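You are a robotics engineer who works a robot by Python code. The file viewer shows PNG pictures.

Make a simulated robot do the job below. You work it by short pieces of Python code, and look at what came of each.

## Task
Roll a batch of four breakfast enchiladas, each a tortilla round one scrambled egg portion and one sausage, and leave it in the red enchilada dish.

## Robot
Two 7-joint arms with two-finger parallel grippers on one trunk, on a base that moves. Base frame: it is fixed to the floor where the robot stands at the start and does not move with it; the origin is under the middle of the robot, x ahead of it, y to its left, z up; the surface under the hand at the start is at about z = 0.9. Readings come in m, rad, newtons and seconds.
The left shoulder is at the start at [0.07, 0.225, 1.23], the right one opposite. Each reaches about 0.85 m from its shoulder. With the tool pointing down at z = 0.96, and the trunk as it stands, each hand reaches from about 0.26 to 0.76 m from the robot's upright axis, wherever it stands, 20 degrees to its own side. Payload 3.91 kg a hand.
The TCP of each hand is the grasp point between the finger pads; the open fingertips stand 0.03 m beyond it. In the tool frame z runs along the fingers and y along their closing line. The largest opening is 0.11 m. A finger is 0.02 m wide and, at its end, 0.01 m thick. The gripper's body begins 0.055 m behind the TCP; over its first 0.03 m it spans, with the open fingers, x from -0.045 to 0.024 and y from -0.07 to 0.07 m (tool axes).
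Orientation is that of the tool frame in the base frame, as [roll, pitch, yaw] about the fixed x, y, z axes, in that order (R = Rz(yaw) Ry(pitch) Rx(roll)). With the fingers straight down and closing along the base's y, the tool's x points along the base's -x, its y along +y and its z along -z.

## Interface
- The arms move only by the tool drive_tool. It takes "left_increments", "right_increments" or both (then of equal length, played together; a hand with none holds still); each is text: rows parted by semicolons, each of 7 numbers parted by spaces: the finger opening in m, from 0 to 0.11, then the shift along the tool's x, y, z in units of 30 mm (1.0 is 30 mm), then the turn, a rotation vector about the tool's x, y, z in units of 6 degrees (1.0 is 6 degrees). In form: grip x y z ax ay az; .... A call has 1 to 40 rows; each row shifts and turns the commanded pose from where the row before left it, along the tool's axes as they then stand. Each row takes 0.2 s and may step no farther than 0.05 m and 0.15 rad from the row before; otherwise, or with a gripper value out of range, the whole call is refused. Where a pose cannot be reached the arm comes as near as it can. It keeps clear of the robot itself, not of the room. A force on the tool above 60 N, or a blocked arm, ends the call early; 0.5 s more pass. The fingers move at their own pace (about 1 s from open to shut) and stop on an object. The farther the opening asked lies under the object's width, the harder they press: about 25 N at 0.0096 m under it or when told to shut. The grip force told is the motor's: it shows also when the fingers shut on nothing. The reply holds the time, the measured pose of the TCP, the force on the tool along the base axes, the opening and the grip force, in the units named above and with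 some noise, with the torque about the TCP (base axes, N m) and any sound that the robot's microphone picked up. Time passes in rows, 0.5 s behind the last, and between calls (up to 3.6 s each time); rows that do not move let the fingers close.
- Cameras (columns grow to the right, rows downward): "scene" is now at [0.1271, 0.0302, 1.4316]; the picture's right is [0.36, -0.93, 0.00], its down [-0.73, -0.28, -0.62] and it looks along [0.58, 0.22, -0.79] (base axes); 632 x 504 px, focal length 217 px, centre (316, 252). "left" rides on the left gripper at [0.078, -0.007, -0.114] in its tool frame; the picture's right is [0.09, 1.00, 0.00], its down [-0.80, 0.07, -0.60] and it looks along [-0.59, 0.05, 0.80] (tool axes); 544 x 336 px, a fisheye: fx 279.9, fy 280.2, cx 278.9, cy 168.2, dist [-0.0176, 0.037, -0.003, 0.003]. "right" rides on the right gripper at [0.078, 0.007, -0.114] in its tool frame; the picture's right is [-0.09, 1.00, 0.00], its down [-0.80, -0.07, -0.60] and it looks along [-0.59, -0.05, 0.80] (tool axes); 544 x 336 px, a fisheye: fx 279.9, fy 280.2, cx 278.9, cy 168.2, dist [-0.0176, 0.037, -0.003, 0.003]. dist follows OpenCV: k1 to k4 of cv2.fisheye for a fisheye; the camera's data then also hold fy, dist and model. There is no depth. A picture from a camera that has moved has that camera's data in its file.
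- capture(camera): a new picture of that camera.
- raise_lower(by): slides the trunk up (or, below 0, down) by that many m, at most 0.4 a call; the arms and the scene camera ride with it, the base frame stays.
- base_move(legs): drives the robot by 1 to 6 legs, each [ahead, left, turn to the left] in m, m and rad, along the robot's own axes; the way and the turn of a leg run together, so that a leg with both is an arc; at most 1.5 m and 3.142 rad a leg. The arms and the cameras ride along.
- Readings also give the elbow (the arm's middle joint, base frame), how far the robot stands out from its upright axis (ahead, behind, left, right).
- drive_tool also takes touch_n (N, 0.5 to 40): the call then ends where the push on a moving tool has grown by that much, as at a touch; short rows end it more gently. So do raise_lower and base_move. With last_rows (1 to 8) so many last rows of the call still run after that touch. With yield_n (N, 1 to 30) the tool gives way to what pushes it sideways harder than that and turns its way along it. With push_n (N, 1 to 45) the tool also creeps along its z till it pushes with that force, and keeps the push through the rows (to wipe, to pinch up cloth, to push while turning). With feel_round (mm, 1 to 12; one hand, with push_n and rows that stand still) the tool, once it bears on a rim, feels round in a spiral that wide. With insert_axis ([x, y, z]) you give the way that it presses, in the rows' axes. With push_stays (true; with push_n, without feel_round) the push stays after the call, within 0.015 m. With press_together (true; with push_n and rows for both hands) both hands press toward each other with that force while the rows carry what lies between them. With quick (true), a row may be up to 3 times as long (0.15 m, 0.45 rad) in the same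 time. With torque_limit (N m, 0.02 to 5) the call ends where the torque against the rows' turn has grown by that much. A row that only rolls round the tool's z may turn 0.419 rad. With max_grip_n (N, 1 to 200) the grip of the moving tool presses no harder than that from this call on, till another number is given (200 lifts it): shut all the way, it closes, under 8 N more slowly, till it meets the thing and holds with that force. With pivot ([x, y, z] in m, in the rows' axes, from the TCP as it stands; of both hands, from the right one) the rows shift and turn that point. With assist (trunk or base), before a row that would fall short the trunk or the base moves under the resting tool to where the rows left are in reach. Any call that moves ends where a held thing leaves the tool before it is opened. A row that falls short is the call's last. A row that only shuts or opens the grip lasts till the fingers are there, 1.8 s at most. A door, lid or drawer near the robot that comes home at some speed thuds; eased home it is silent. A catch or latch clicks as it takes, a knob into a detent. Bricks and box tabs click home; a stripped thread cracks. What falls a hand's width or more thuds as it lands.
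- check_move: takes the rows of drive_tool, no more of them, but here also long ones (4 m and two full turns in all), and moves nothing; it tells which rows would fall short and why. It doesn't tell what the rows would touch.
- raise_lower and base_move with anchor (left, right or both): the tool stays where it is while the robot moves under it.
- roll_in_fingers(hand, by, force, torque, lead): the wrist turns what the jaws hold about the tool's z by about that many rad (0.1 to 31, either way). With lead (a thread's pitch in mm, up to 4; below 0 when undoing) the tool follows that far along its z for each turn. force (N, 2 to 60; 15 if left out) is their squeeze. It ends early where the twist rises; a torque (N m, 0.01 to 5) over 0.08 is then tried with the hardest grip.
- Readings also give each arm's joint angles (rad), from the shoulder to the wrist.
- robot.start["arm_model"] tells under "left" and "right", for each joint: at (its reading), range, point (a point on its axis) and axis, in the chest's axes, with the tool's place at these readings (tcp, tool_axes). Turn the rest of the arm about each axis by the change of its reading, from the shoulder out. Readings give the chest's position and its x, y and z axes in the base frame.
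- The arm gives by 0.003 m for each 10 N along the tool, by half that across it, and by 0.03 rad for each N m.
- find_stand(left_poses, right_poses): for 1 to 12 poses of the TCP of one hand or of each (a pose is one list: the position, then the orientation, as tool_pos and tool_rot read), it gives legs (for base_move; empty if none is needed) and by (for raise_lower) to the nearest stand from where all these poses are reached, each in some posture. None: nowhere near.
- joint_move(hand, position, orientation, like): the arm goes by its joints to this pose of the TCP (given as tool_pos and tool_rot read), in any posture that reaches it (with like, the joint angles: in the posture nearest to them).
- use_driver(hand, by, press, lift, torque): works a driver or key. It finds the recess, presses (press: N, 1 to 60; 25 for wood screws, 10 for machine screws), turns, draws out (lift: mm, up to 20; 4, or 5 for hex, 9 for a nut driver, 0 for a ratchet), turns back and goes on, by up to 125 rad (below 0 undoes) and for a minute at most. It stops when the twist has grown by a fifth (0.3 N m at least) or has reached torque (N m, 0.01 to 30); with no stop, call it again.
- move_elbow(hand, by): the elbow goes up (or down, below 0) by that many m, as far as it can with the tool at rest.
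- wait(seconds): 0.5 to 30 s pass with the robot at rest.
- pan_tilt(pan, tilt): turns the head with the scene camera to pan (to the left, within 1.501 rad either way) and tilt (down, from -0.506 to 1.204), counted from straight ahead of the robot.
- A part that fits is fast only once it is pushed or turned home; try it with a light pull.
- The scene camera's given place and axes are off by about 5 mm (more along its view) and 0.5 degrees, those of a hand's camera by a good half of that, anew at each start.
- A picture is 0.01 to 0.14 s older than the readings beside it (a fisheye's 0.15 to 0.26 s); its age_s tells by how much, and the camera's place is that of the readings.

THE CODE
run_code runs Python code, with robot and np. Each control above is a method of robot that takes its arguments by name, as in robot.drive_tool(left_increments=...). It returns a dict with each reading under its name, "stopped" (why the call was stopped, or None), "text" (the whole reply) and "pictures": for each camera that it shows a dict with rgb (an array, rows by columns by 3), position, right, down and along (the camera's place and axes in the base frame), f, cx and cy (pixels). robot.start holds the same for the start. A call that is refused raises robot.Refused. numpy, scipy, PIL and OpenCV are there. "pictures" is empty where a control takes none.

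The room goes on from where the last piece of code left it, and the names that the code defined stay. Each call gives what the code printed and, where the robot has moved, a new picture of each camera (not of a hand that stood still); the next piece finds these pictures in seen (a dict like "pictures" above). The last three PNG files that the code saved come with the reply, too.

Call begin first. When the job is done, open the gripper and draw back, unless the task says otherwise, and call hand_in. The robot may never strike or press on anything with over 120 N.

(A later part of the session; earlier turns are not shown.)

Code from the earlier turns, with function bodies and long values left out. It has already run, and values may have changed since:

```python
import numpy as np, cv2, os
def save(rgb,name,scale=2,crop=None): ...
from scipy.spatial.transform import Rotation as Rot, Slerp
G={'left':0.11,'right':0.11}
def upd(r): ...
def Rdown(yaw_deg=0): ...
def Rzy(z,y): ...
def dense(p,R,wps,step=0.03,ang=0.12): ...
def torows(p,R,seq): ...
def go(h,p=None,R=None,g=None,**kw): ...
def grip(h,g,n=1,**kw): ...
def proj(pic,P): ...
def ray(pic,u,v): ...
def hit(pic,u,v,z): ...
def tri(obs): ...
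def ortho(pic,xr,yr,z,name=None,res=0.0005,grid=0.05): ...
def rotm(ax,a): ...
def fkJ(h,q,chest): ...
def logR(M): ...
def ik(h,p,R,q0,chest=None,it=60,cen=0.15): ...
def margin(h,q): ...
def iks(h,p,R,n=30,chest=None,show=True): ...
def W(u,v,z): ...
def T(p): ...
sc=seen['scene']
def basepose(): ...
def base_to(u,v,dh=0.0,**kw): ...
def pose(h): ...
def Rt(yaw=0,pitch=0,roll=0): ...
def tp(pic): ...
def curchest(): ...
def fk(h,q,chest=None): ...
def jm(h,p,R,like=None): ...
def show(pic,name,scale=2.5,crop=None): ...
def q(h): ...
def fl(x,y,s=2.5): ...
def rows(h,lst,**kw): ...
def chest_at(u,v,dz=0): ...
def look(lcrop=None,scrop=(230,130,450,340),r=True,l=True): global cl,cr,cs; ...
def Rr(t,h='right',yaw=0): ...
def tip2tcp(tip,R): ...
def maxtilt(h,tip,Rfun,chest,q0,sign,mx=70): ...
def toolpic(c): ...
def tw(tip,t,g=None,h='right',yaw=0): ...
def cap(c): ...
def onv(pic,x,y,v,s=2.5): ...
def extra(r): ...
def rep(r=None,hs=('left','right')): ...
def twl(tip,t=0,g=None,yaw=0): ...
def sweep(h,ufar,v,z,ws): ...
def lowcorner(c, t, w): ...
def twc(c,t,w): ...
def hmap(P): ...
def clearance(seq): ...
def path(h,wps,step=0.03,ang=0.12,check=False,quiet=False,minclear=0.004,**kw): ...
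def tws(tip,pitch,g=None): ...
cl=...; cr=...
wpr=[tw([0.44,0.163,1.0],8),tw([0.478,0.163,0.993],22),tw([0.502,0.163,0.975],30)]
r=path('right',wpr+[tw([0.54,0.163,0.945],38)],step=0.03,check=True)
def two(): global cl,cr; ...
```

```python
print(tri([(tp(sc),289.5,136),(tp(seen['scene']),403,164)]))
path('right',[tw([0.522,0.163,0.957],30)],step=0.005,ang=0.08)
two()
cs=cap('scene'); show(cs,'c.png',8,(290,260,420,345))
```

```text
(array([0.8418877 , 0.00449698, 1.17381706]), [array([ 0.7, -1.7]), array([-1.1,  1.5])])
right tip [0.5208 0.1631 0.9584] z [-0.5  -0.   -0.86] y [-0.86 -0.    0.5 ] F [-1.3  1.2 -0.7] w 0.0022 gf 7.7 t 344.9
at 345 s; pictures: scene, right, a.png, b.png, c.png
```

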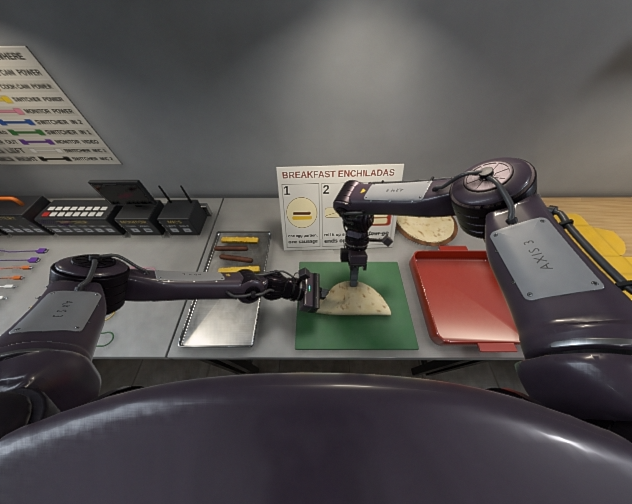

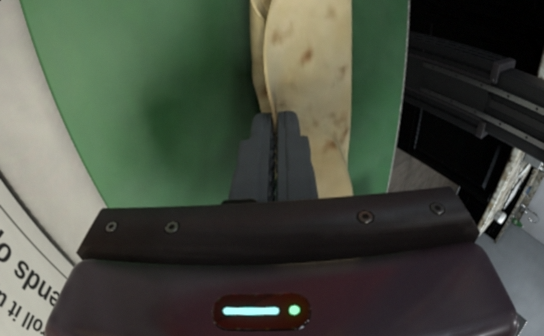

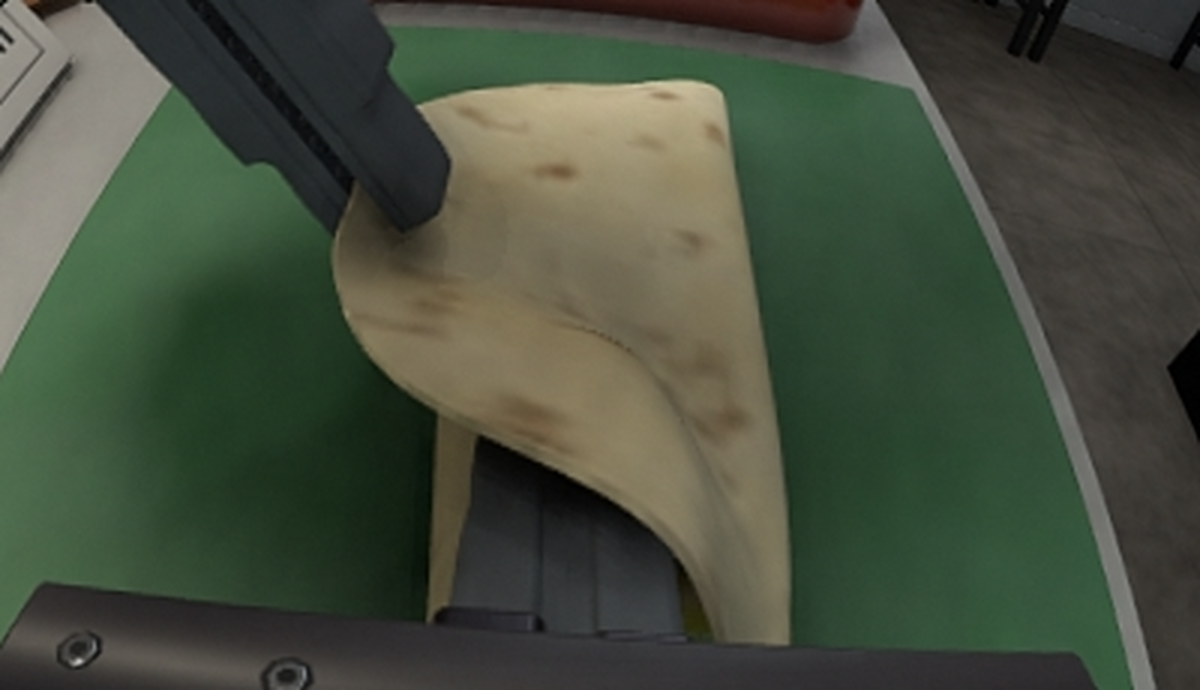

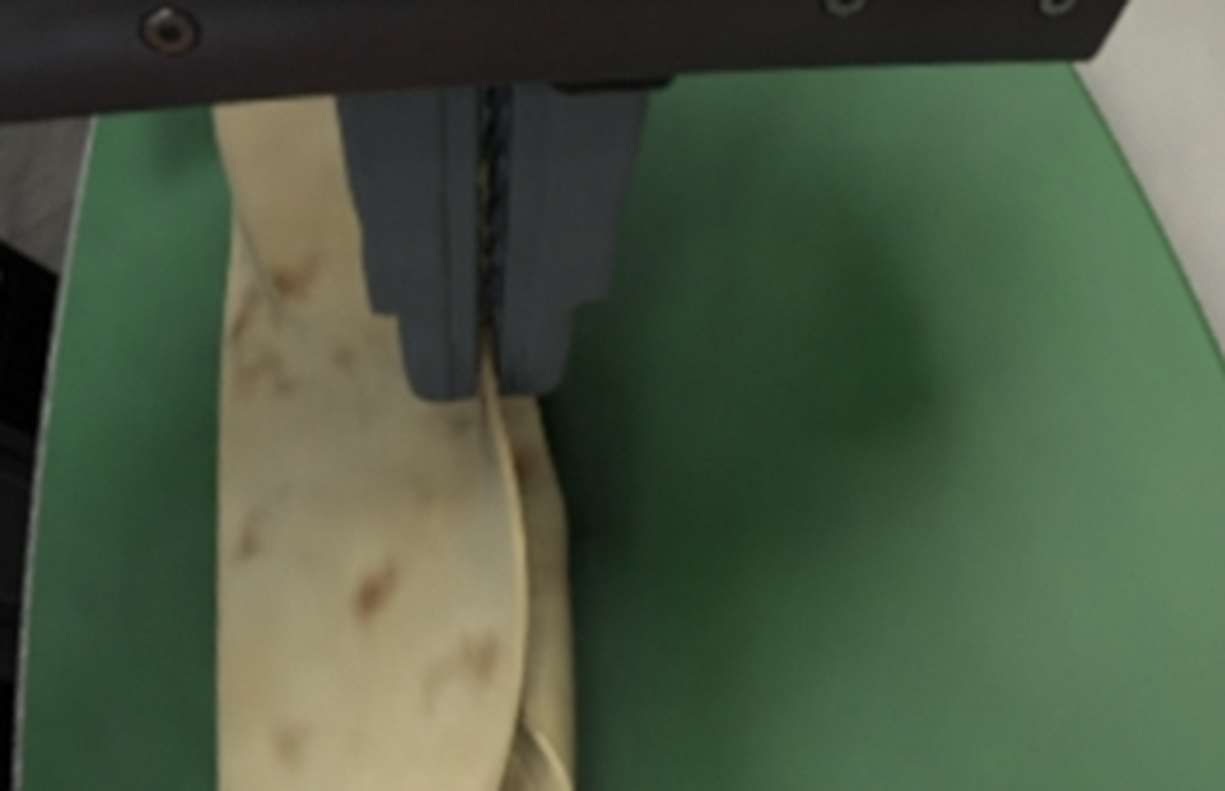

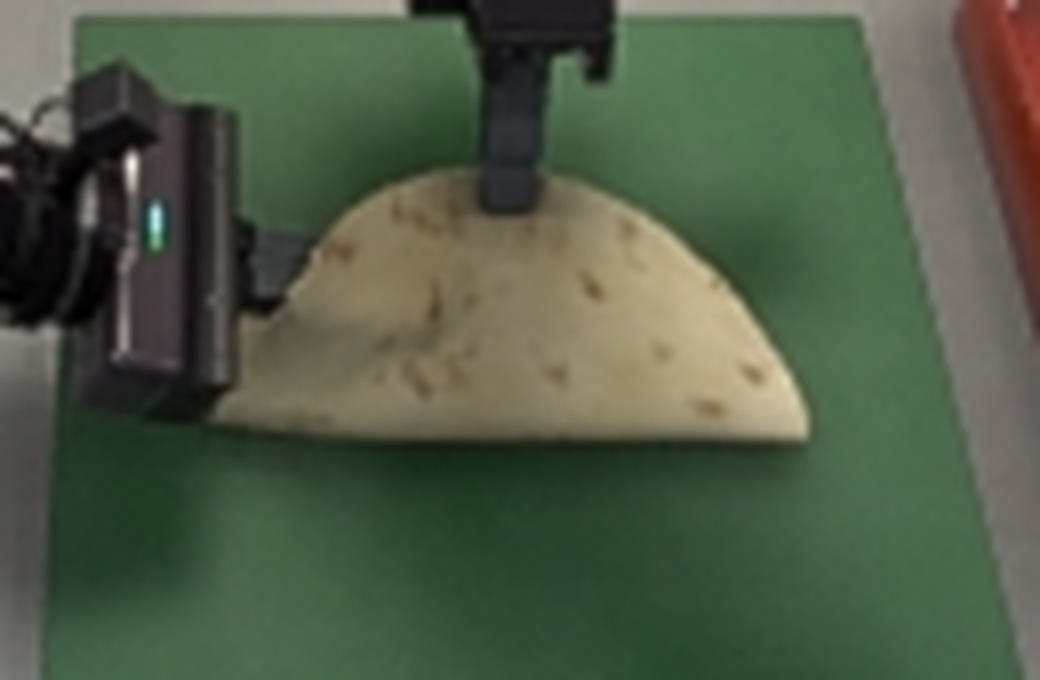

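```python
def hmap(P):
    u,v=P[:,0],P[:,1]; h=np.where(u>0.31,0.913,0.0)
    h=np.where((u>0.31)&(u<0.80)&(v>0.44)&(v<0.70),0.93,h)
    h=np.where((u>0.31)&(u<0.71)&(v>-0.37)&(v<-0.025),0.962,h)
    h=np.where((u>0.68)&(v>-0.04)&(v<0.44),np.minimum(0.913+(u-0.68)*2.1,1.19),h)
    h=np.where(u>0.97,3,h)
    return h
def both(lw,rw,n,check=False,**kw):
    # one waypoint list per hand, resampled to n rows
    inc={}
    for h,wps in (('left',lw),('right',rw)):
        p,R=pose(h); wps=[(w[0],w[1],(w[2] if w[2] is not None else G[h])) for w in wps]
        m=len(wps); seq=[]; pp,RR=p,R
        for j,(p1,R1,g) in enumerate(wps):
            k=n//m; rv=(RR.inv()*R1).as_rotvec()
            seq+=[(pp+(p1-pp)*i/k,RR*Rot.from_rotvec(rv*i/k),g) for i in range(1,k+1)]; pp,RR=np.array(p1),R1
        c,P=clearance(seq)
        if c<0.004: raise RuntimeError('clearance %s %s'%(c,P))
        inc[h+'_increments']=';'.join(torows(p,R,seq))
        if not check: G[h]=seq[-1][2]
    if check: r=robot.check_move(**inc); print(r['text']); return r
    r=upd(robot.drive_tool(**inc,**kw)); rep(r); return r
both([tws([0.484,0.215,0.946],68),tws([0.484,0.25,0.950],68),tws([0.484,0.30,0.955],68)],[tw([0.524,0.163,0.950],30),tw([0.529,0.163,0.943],30),tw([0.532,0.163,0.940],30)],15)
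two()
```

```text
left tip [0.4836 0.3001 0.9551] z [-0.   -0.93 -0.37] y [-1.  0. -0.] F [-1.1  0.1  1. ] w 0.0 gf 11.2 t 349.1
right tip [0.5319 0.1626 0.9394] z [-0.5   0.   -0.87] y [-0.87  0.    0.5 ] F [-1.2 -0.2  0.4] w 0.0022 gf 7.1 t 349.1
at 349 s; pictures: scene, right, left, a.png, b.png
```

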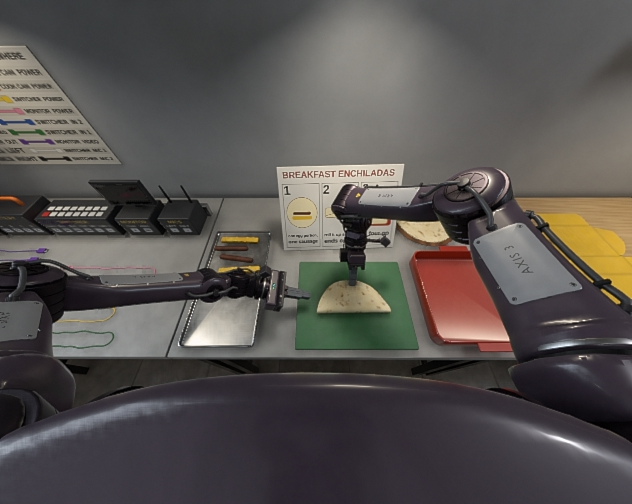

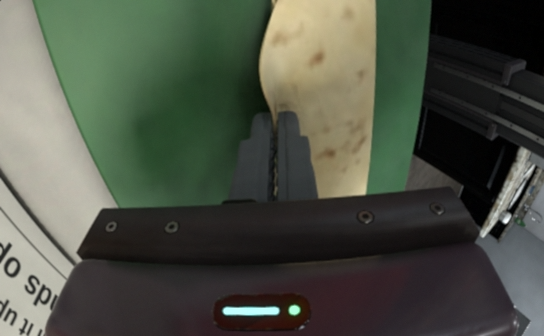

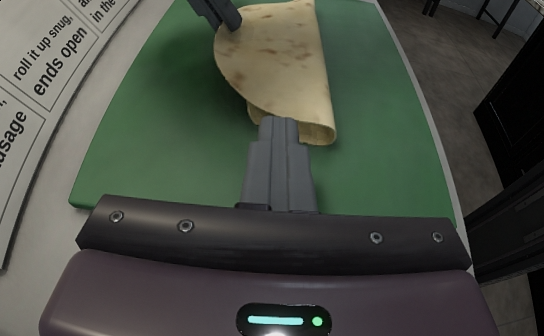

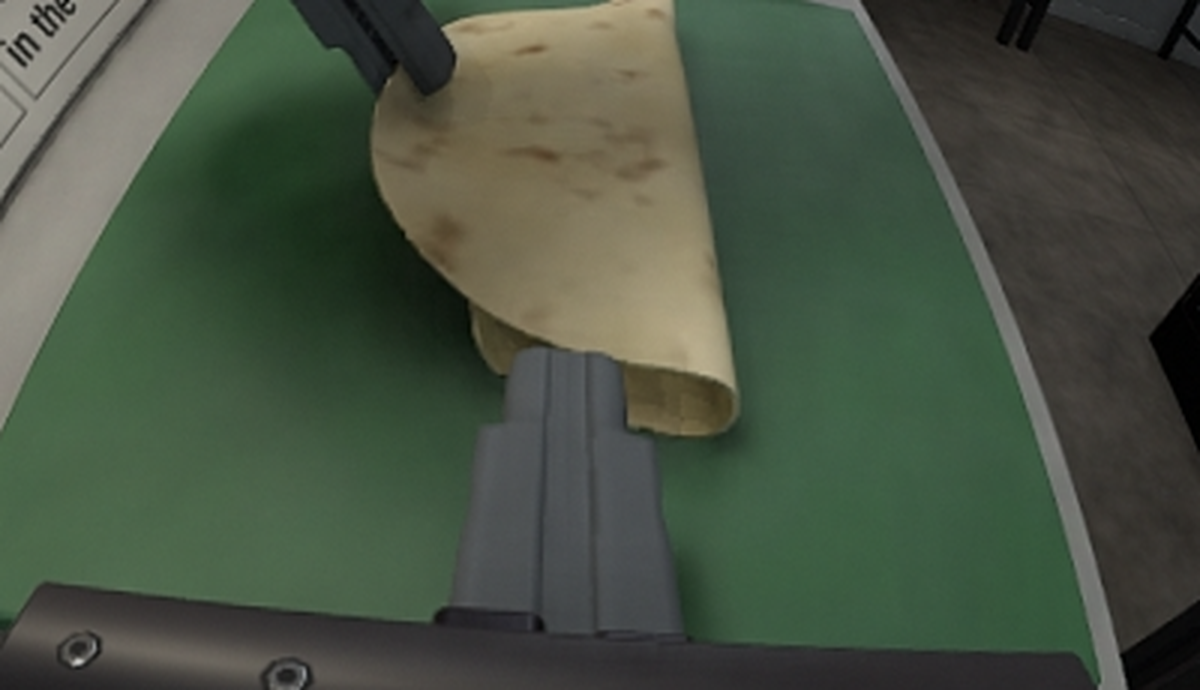

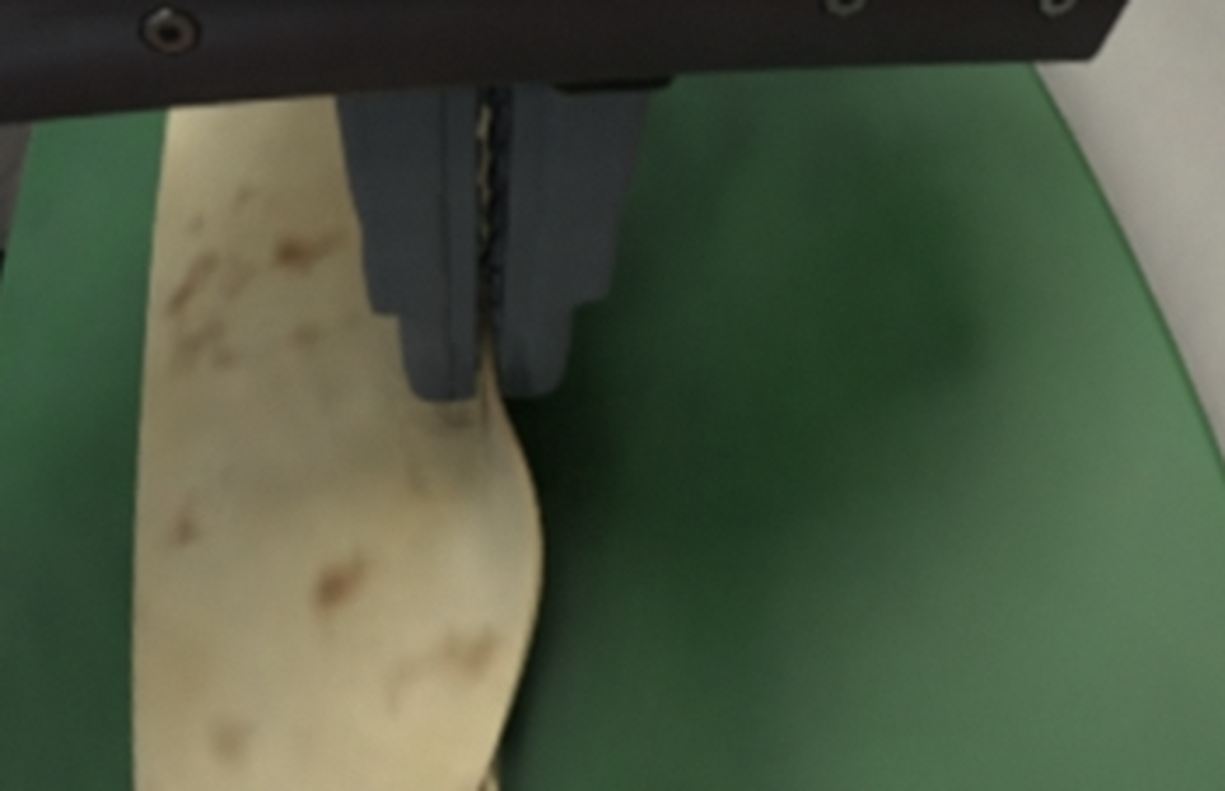

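```python
def left_unflip():
    path('left',[tws([0.49,0.36,1.0],45,0.11),([0.50,0.44,1.07],Rt(-270,0),0.11),([0.50,0.44,1.07],Rt(-180,0),0.11),([0.50,0.44,1.07],Rt(-90,0),0.11)],ang=0.14,step=0.04,max_grip_n=20)
left_unflip()
def endview(u,v=0.385,z=0.965,pitch=52,name='a.png'):
    global cl
    go('left',[u,v,z],Rt(-90,pitch),0.11); robot.wait(seconds=0.5)
    cl=cap('left'); show(cl,name,6,(170,140,380,290))
endview(0.48)
```

```text
left tip [0.5002 0.4402 1.041 ] z [ 0.  0. -1.] y [1. 0. 0.] F [ 0.1 -0.   0.6] w 0.1101 gf 0.1 t 356.2
left tip [0.4799 0.3603 0.9459] z [-0.01 -0.79 -0.61] y [ 1.   -0.   -0.01] F [-0.   0.5  0.6] w 0.1101 gf 0.1 t 358.3
at 359 s; pictures: scene, left, a.png
```

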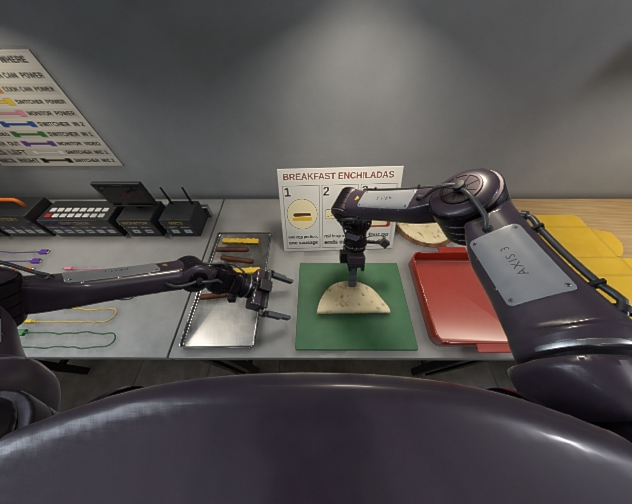

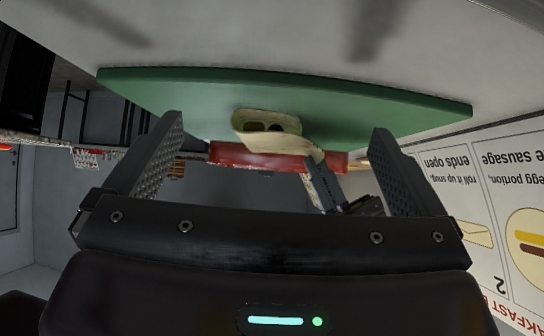

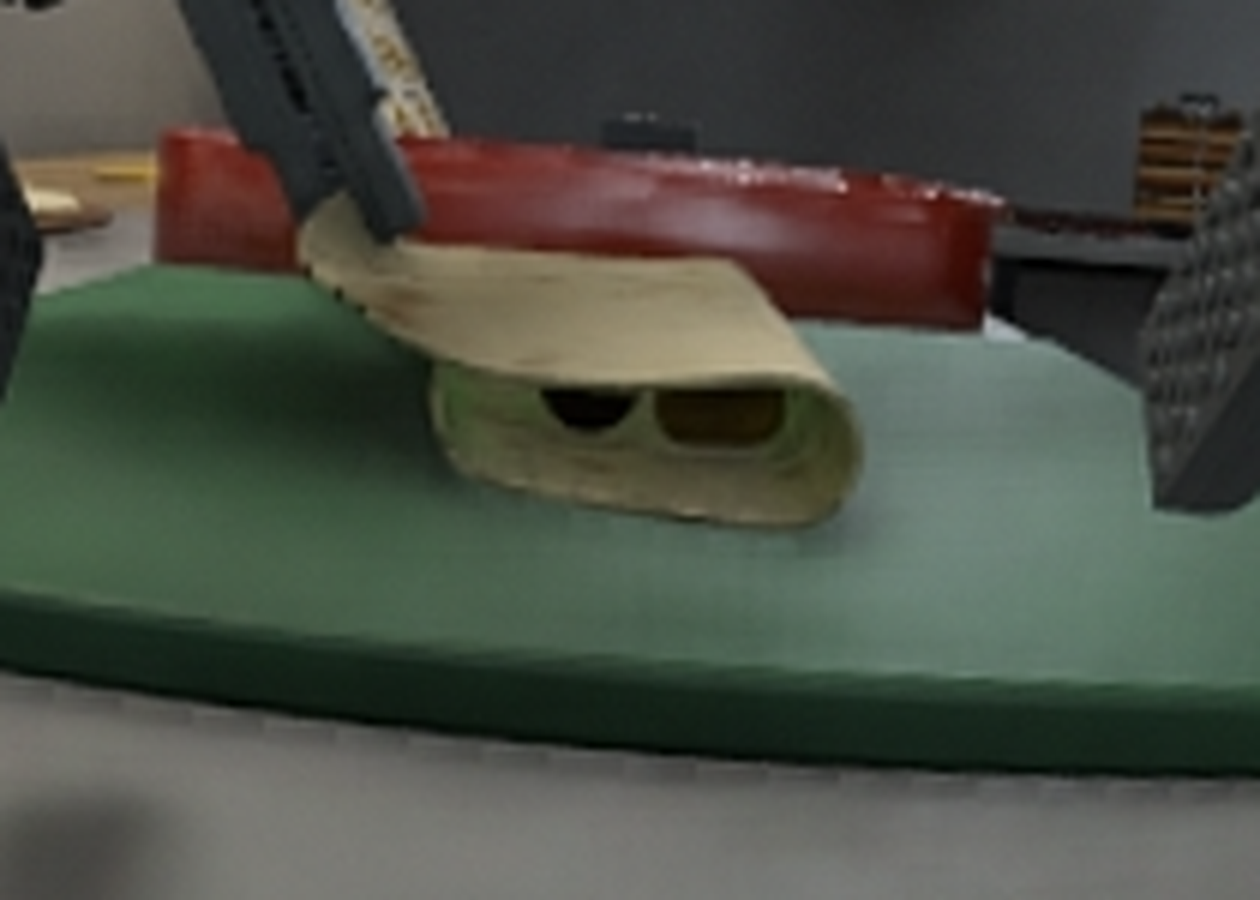

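```python
def twp(tip,pitch,g=None): R=Rt(-90,pitch); return (tip2tcp(tip,R),R,g)
path('left',[twp([0.455,0.30,0.965],42,0.0)],max_grip_n=12)
grip('left',0.0)
path('left',[twp([0.454,0.218,0.955],40,0.0)],step=0.015)
path('left',[twp([0.454,0.218,0.932],40,0.0)],step=0.0015,touch_n=1.8)
r=upd(robot.wait(seconds=0.5)); rep(r,('left',))
cl=cap('left'); show(cl,'a.png',4,(130,110,420,300))
```

```text
left tip [0.4546 0.3008 0.9646] z [ 0.   -0.67 -0.75] y [ 1.   -0.    0.01] F [0.1 0.2 0. ] w 0.0777 gf 0.0 t 360.7
left tip [0.4552 0.3011 0.9649] z [ 0.   -0.67 -0.74] y [ 1. -0.  0.] F [-0.3  0.   0. ] w 0.0575 gf 0.0 t 361.6
left tip [0.4529 0.216  0.9548] z [ 0.   -0.64 -0.77] y [ 1.  0. -0.] F [ 0.1 -0.2  0. ] w 0.0217 gf 0.1 t 363.4
left tip [0.4531 0.218  0.9426] z [ 0.   -0.64 -0.77] y [1. 0. 0.] F [ 0.1 -0.8  1.3] w 0.0002 gf 19.1 t 366.3
   >> stopped in row 11 (left hand): the force on the tool changed by as much as was asked; the commanded pose now lies on the row's line, as far along as the tool got
left tip [0.4544 0.2188 0.9436] z [ 0.   -0.64 -0.76] y [1. 0. 0.] F [-0.1 -0.1  0.7] w 0.0002 gf 19.0 t 366.8
at 367 s; pictures: scene, left, a.png
```

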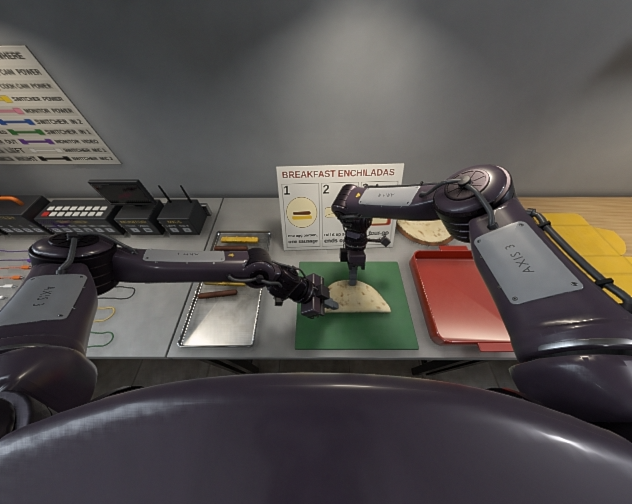

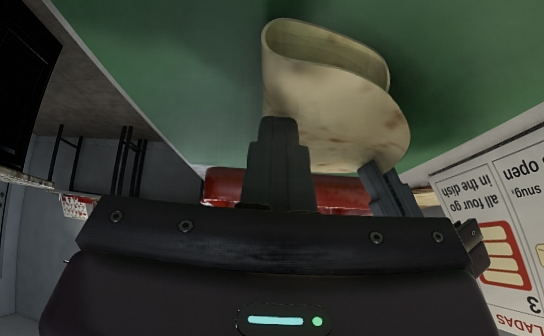

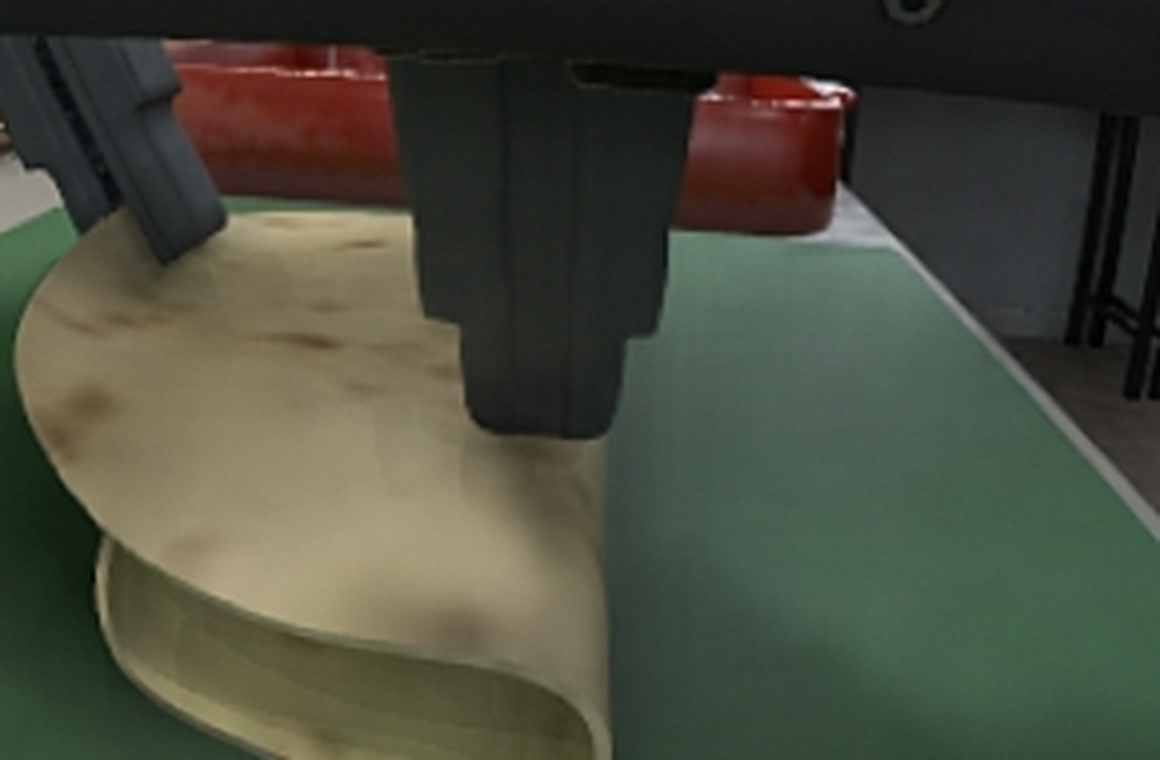

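```python
path('left',[twp([0.455,0.218,0.946],40,0.0),twp([0.461,0.218,0.946],40,0.0),twp([0.461,0.218,0.9405],40,0.0)],step=0.003)
r=upd(robot.wait(seconds=0.5)); rep(r,('left',))
path('right',[tw([0.532,0.163,0.940],30,0.012),tw([0.532,0.163,0.941],30,0.016),tw([0.54,0.163,0.952],28,0.016),tw([0.54,0.163,0.975],20,0.016)],step=0.008,max_grip_n=20)
wpr=[tw([0.50,0.16,0.985],0,0.095),tw([0.481,0.16,0.965],0,0.095)]
r=path('right',wpr+[tw([0.481,0.16,0.918],0,0.095)],check=True)
if 'every row' in r['text']: path('right',wpr,step=0.015)
robot.wait(seconds=0.5)
cl=cap('left'); show(cl,'a.png',4,(100,110,400,320)); cr=cap('right'); show(cr,'b.png',2.5); ortho(cr,(0.40,0.58),(0.02,0.30),0.93,'c.png',res=0.0003,grid=0.02);
```

```text
left tip [0.4591 0.2187 0.9413] z [-0.   -0.65 -0.76] y [ 1.   -0.01  0.  ] F [-0.7  1.1  7.9] w 0.0002 gf 19.6 t 368.3
left tip [0.4591 0.2187 0.9414] z [-0.01 -0.65 -0.76] y [ 1.   -0.01 -0.  ] F [-1.5  1.1  7.2] w 0.0002 gf 19.6 t 368.8
right tip [0.5397 0.1618 0.9754] z [-0.35 -0.   -0.94] y [-0.94  0.    0.35] F [-0.3  0.1  0.8] w 0.016 gf 0.2 t 371.6
every row is in reach
right tip [0.4826 0.1621 0.9653] z [ 0.  0. -1.] y [-1.  0. -0.] F [ 0.5 -0.4  0.6] w 0.0949 gf 0.0 t 373.2
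at 374 s; pictures: scene, right, left, a.png, b.png, c.png
```

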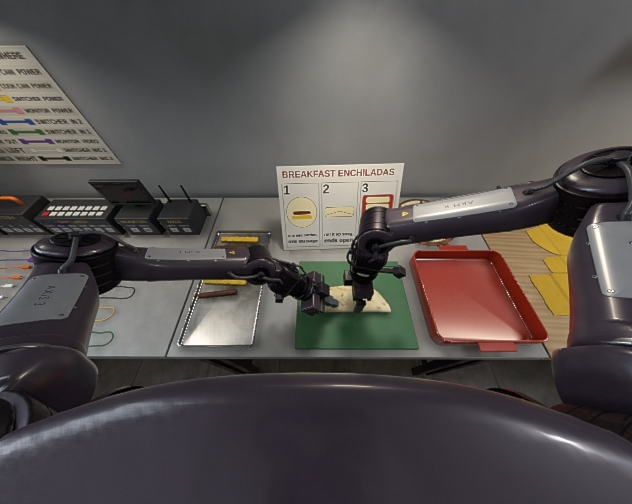

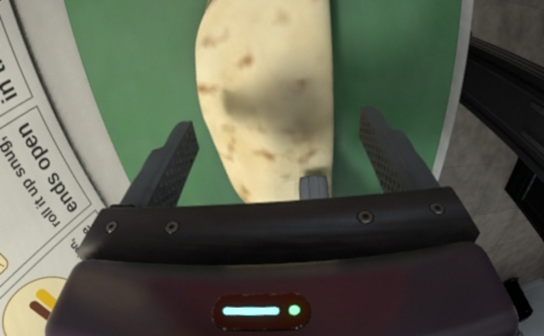

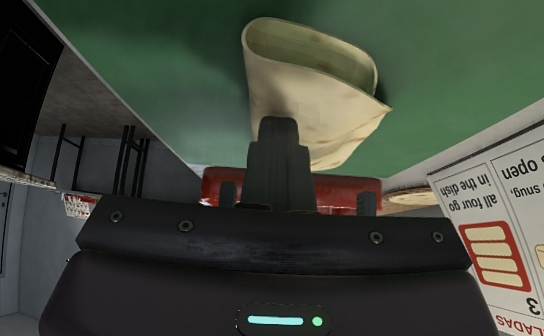

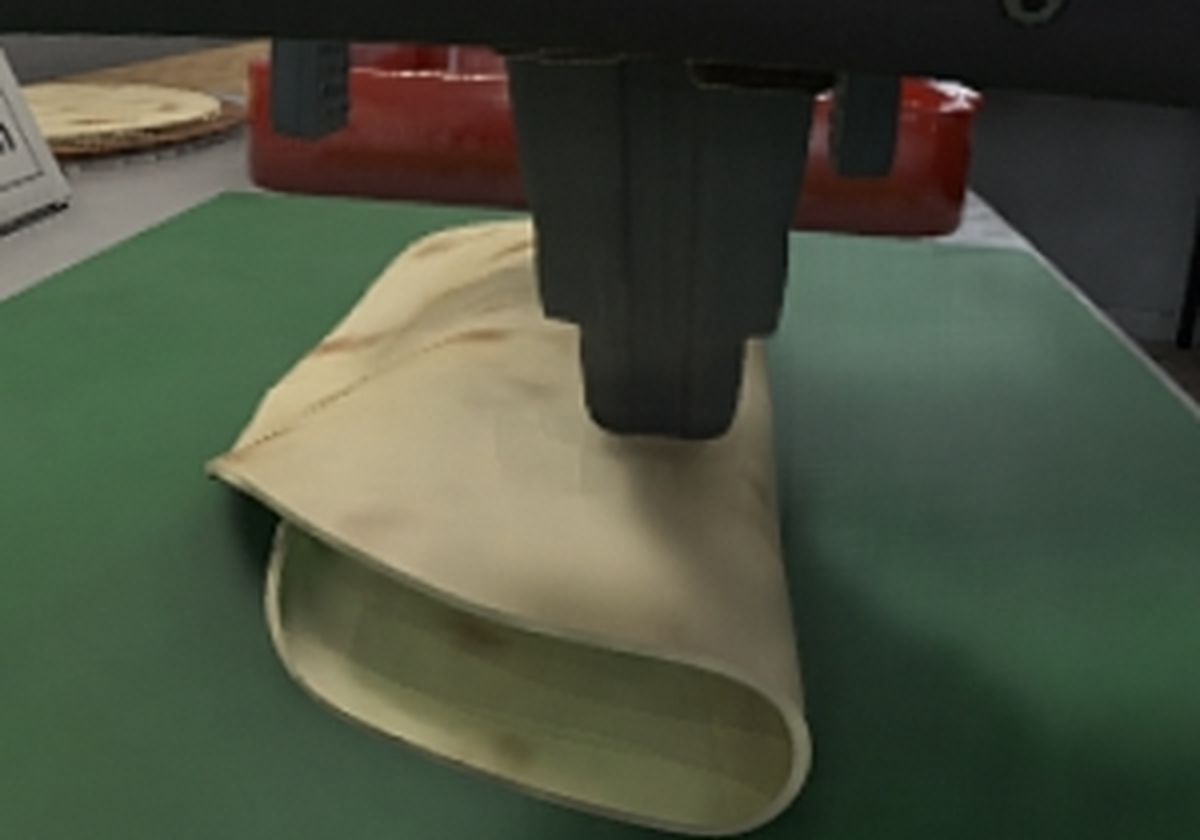

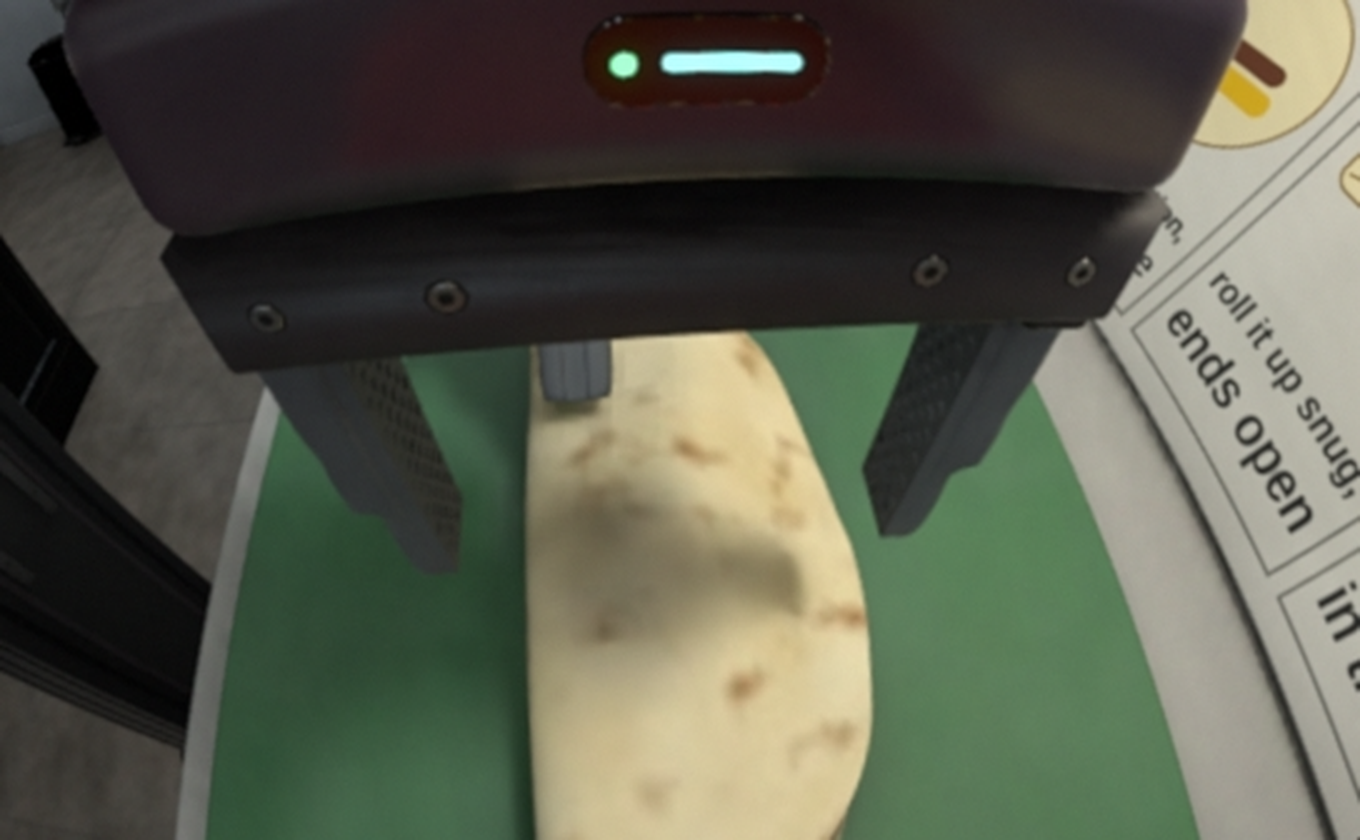

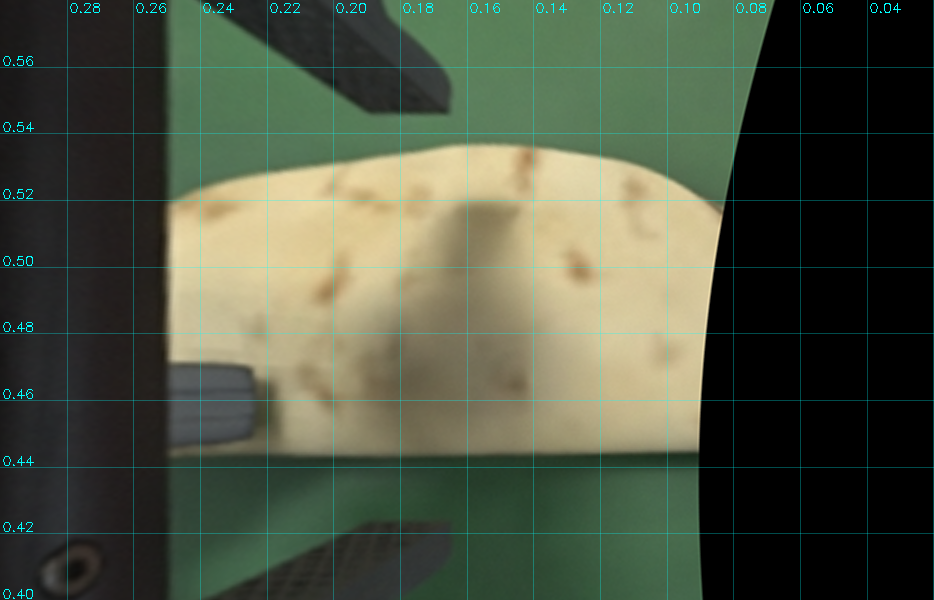

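```python
p,R=pose('left'); go('left',p+[0,0,0.0012],R); r=upd(robot.wait(seconds=0.5)); rep(r,('left',))
path('right',[tw([0.478,0.163,0.955],0,0.078),tw([0.478,0.163,0.955],0,0.078)],step=0.01)
path('right',[tw([0.478,0.163,0.9185],0,0.078)],step=0.005,touch_n=4)
cl=cap('left'); show(cl,'a.png',4,(100,110,400,320))
wp=[tw([0.4415+w/2,0.163,0.9185],0,w) for w in (0.073,0.068,0.063,0.058)]
path('right',wp+[wp[-1]],step=0.02)
cl=cap('left'); show(cl,'b.png',4,(100,110,400,320)); cr=cap('right'); show(cr,'c.png',3,(100,110,450,336))
```

```text
left tip [0.4594 0.2186 0.9416] z [-0.   -0.65 -0.76] y [ 1.   -0.01  0.  ] F [-0.7  0.3  3.6] w 0.0002 gf 19.5 t 374.1
left tip [0.4595 0.2184 0.9415] z [-0.   -0.64 -0.76] y [ 1.   -0.01  0.  ] F [-0.7  0.9  4.1] w 0.0002 gf 19.7 t 374.6
right tip [0.4777 0.1616 0.9532] z [ 0.  0. -1.] y [-1.  0. -0.] F [-0.4 -0.5  0.2] w 0.0786 gf 0.0 t 375.5
right tip [0.4782 0.1626 0.9184] z [ 0.  0. -1.] y [-1.  0. -0.] F [-0.3  0.1  0.8] w 0.0786 gf 0.1 t 377.3
right tip [0.4707 0.1624 0.9188] z [ 0.  0. -1.] y [-1.  0. -0.] F [ 0.3 -0.6  0.6] w 0.058 gf 0.6 t 378.4
at 379 s; pictures: scene, right, a.png, b.png, c.png
```

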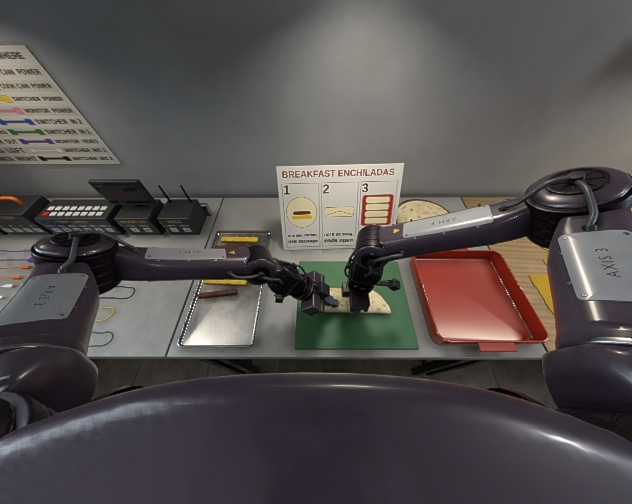

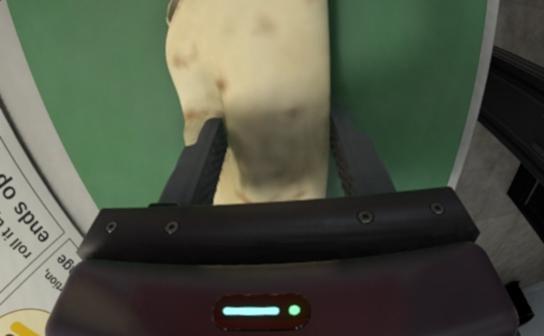

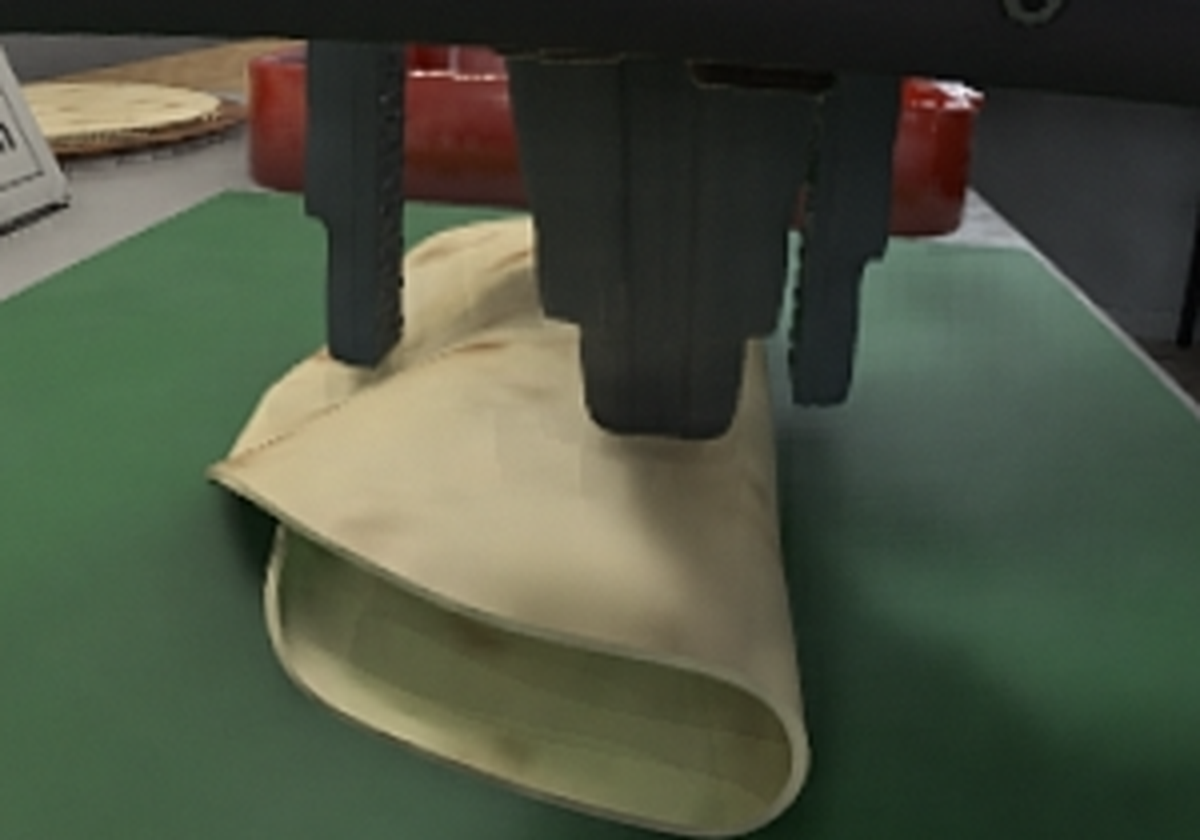

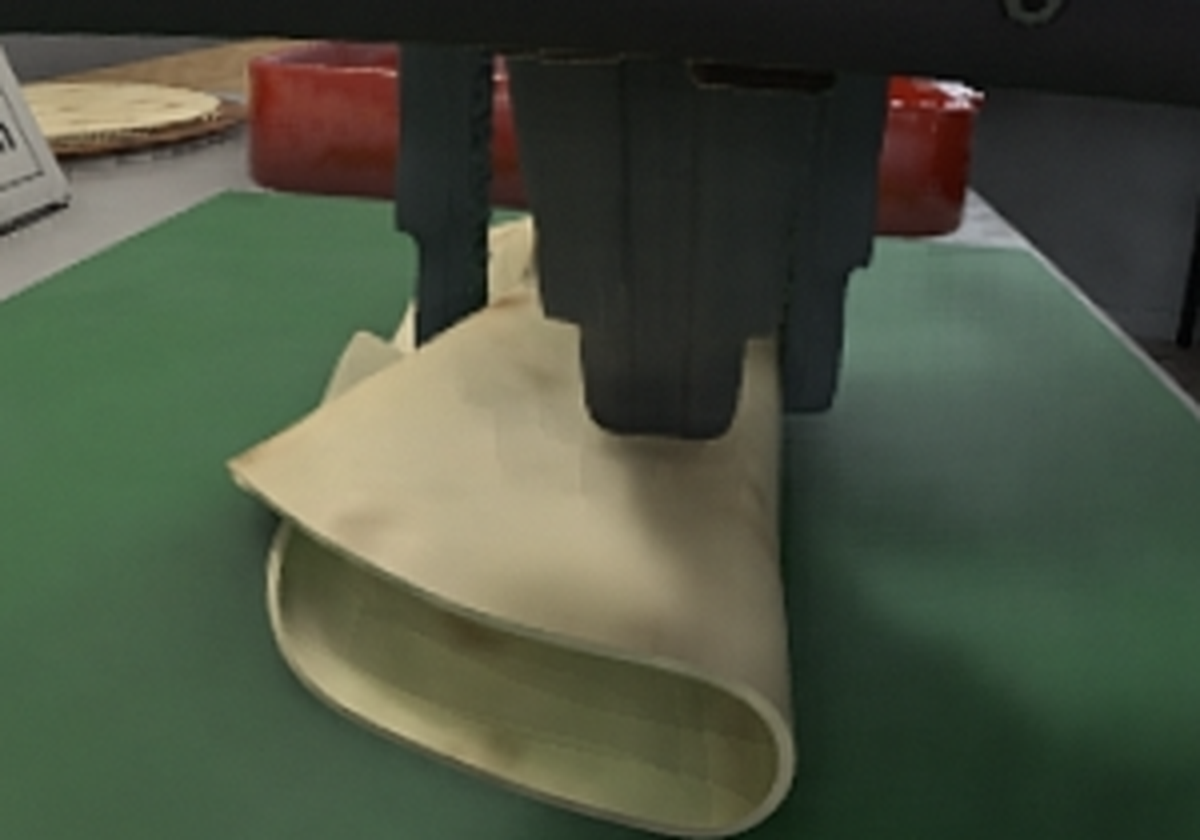

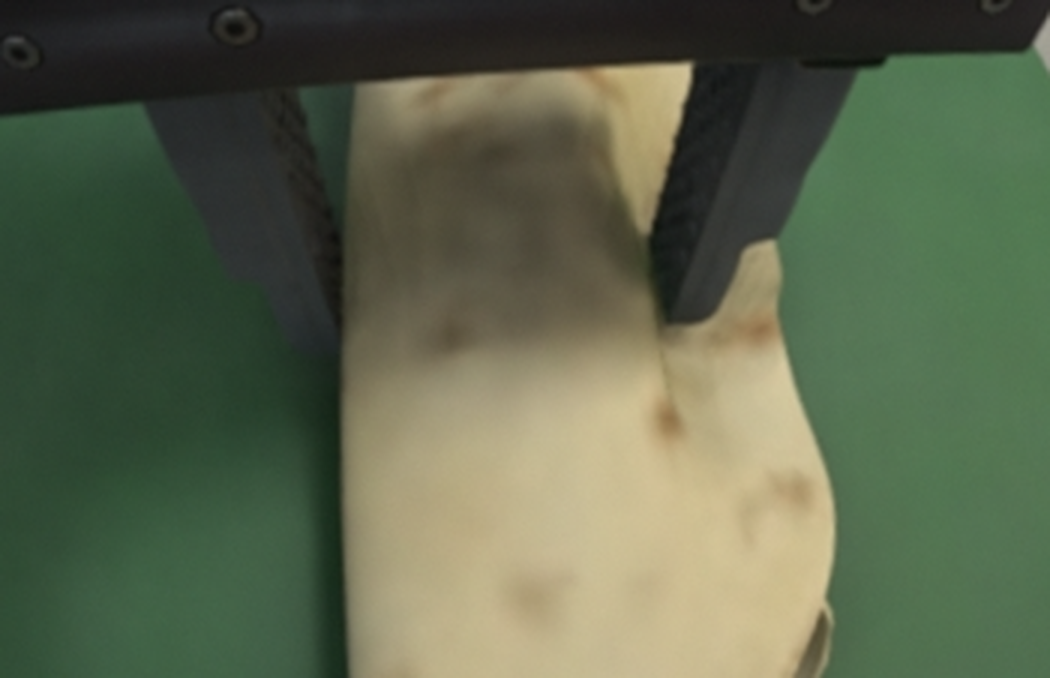

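```python
path('right',[tw([0.4695,0.163,0.9185],0,0.0)],max_grip_n=5)
grip('right',0.0)
p,R=pose('left')
path('left',[(p+[0,0.005,0.02],R,0.0),twp([0.47,0.33,0.96],45,0.11)],step=0.02,max_grip_n=20)
endview(0.475)
path('right',[tw([0.4695,0.163,0.955],0)],step=0.006)
cl=cap('left'); show(cl,'b.png',6,(170,120,380,290)); cr=cap('right'); show(cr,'c.png',3,(100,110,450,336))
```

```text
right tip [0.4688 0.1618 0.9186] z [ 0. -0. -1.] y [-1.  0. -0.] F [ 2.9 -1.3  0.9] w 0.0535 gf 3.3 t 379.7
right tip [0.4688 0.1618 0.9186] z [ 0. -0. -1.] y [-1.  0. -0.] F [ 1.4 -0.4  1. ] w 0.0535 gf 3.3 t 380.0
left tip [0.4707 0.33   0.9605] z [ 0.   -0.7  -0.71] y [ 1.  0. -0.] F [0.9 0.3 0.9] w 0.1097 gf 0.1 t 382.0
left tip [0.4742 0.3629 0.9464] z [ 0.   -0.79 -0.62] y [ 1.   -0.    0.01] F [ 0.1 -0.6 -0.2] w 0.1097 gf 0.0 t 383.0
right tip [0.4688 0.1617 0.9555] z [-0. -0. -1.] y [-1.  0.  0.] F [-0.3  0.1 -2.3] w 0.0511 gf 3.9 t 385.3
at 385 s; pictures: scene, right, left, a.png, b.png, c.png
```

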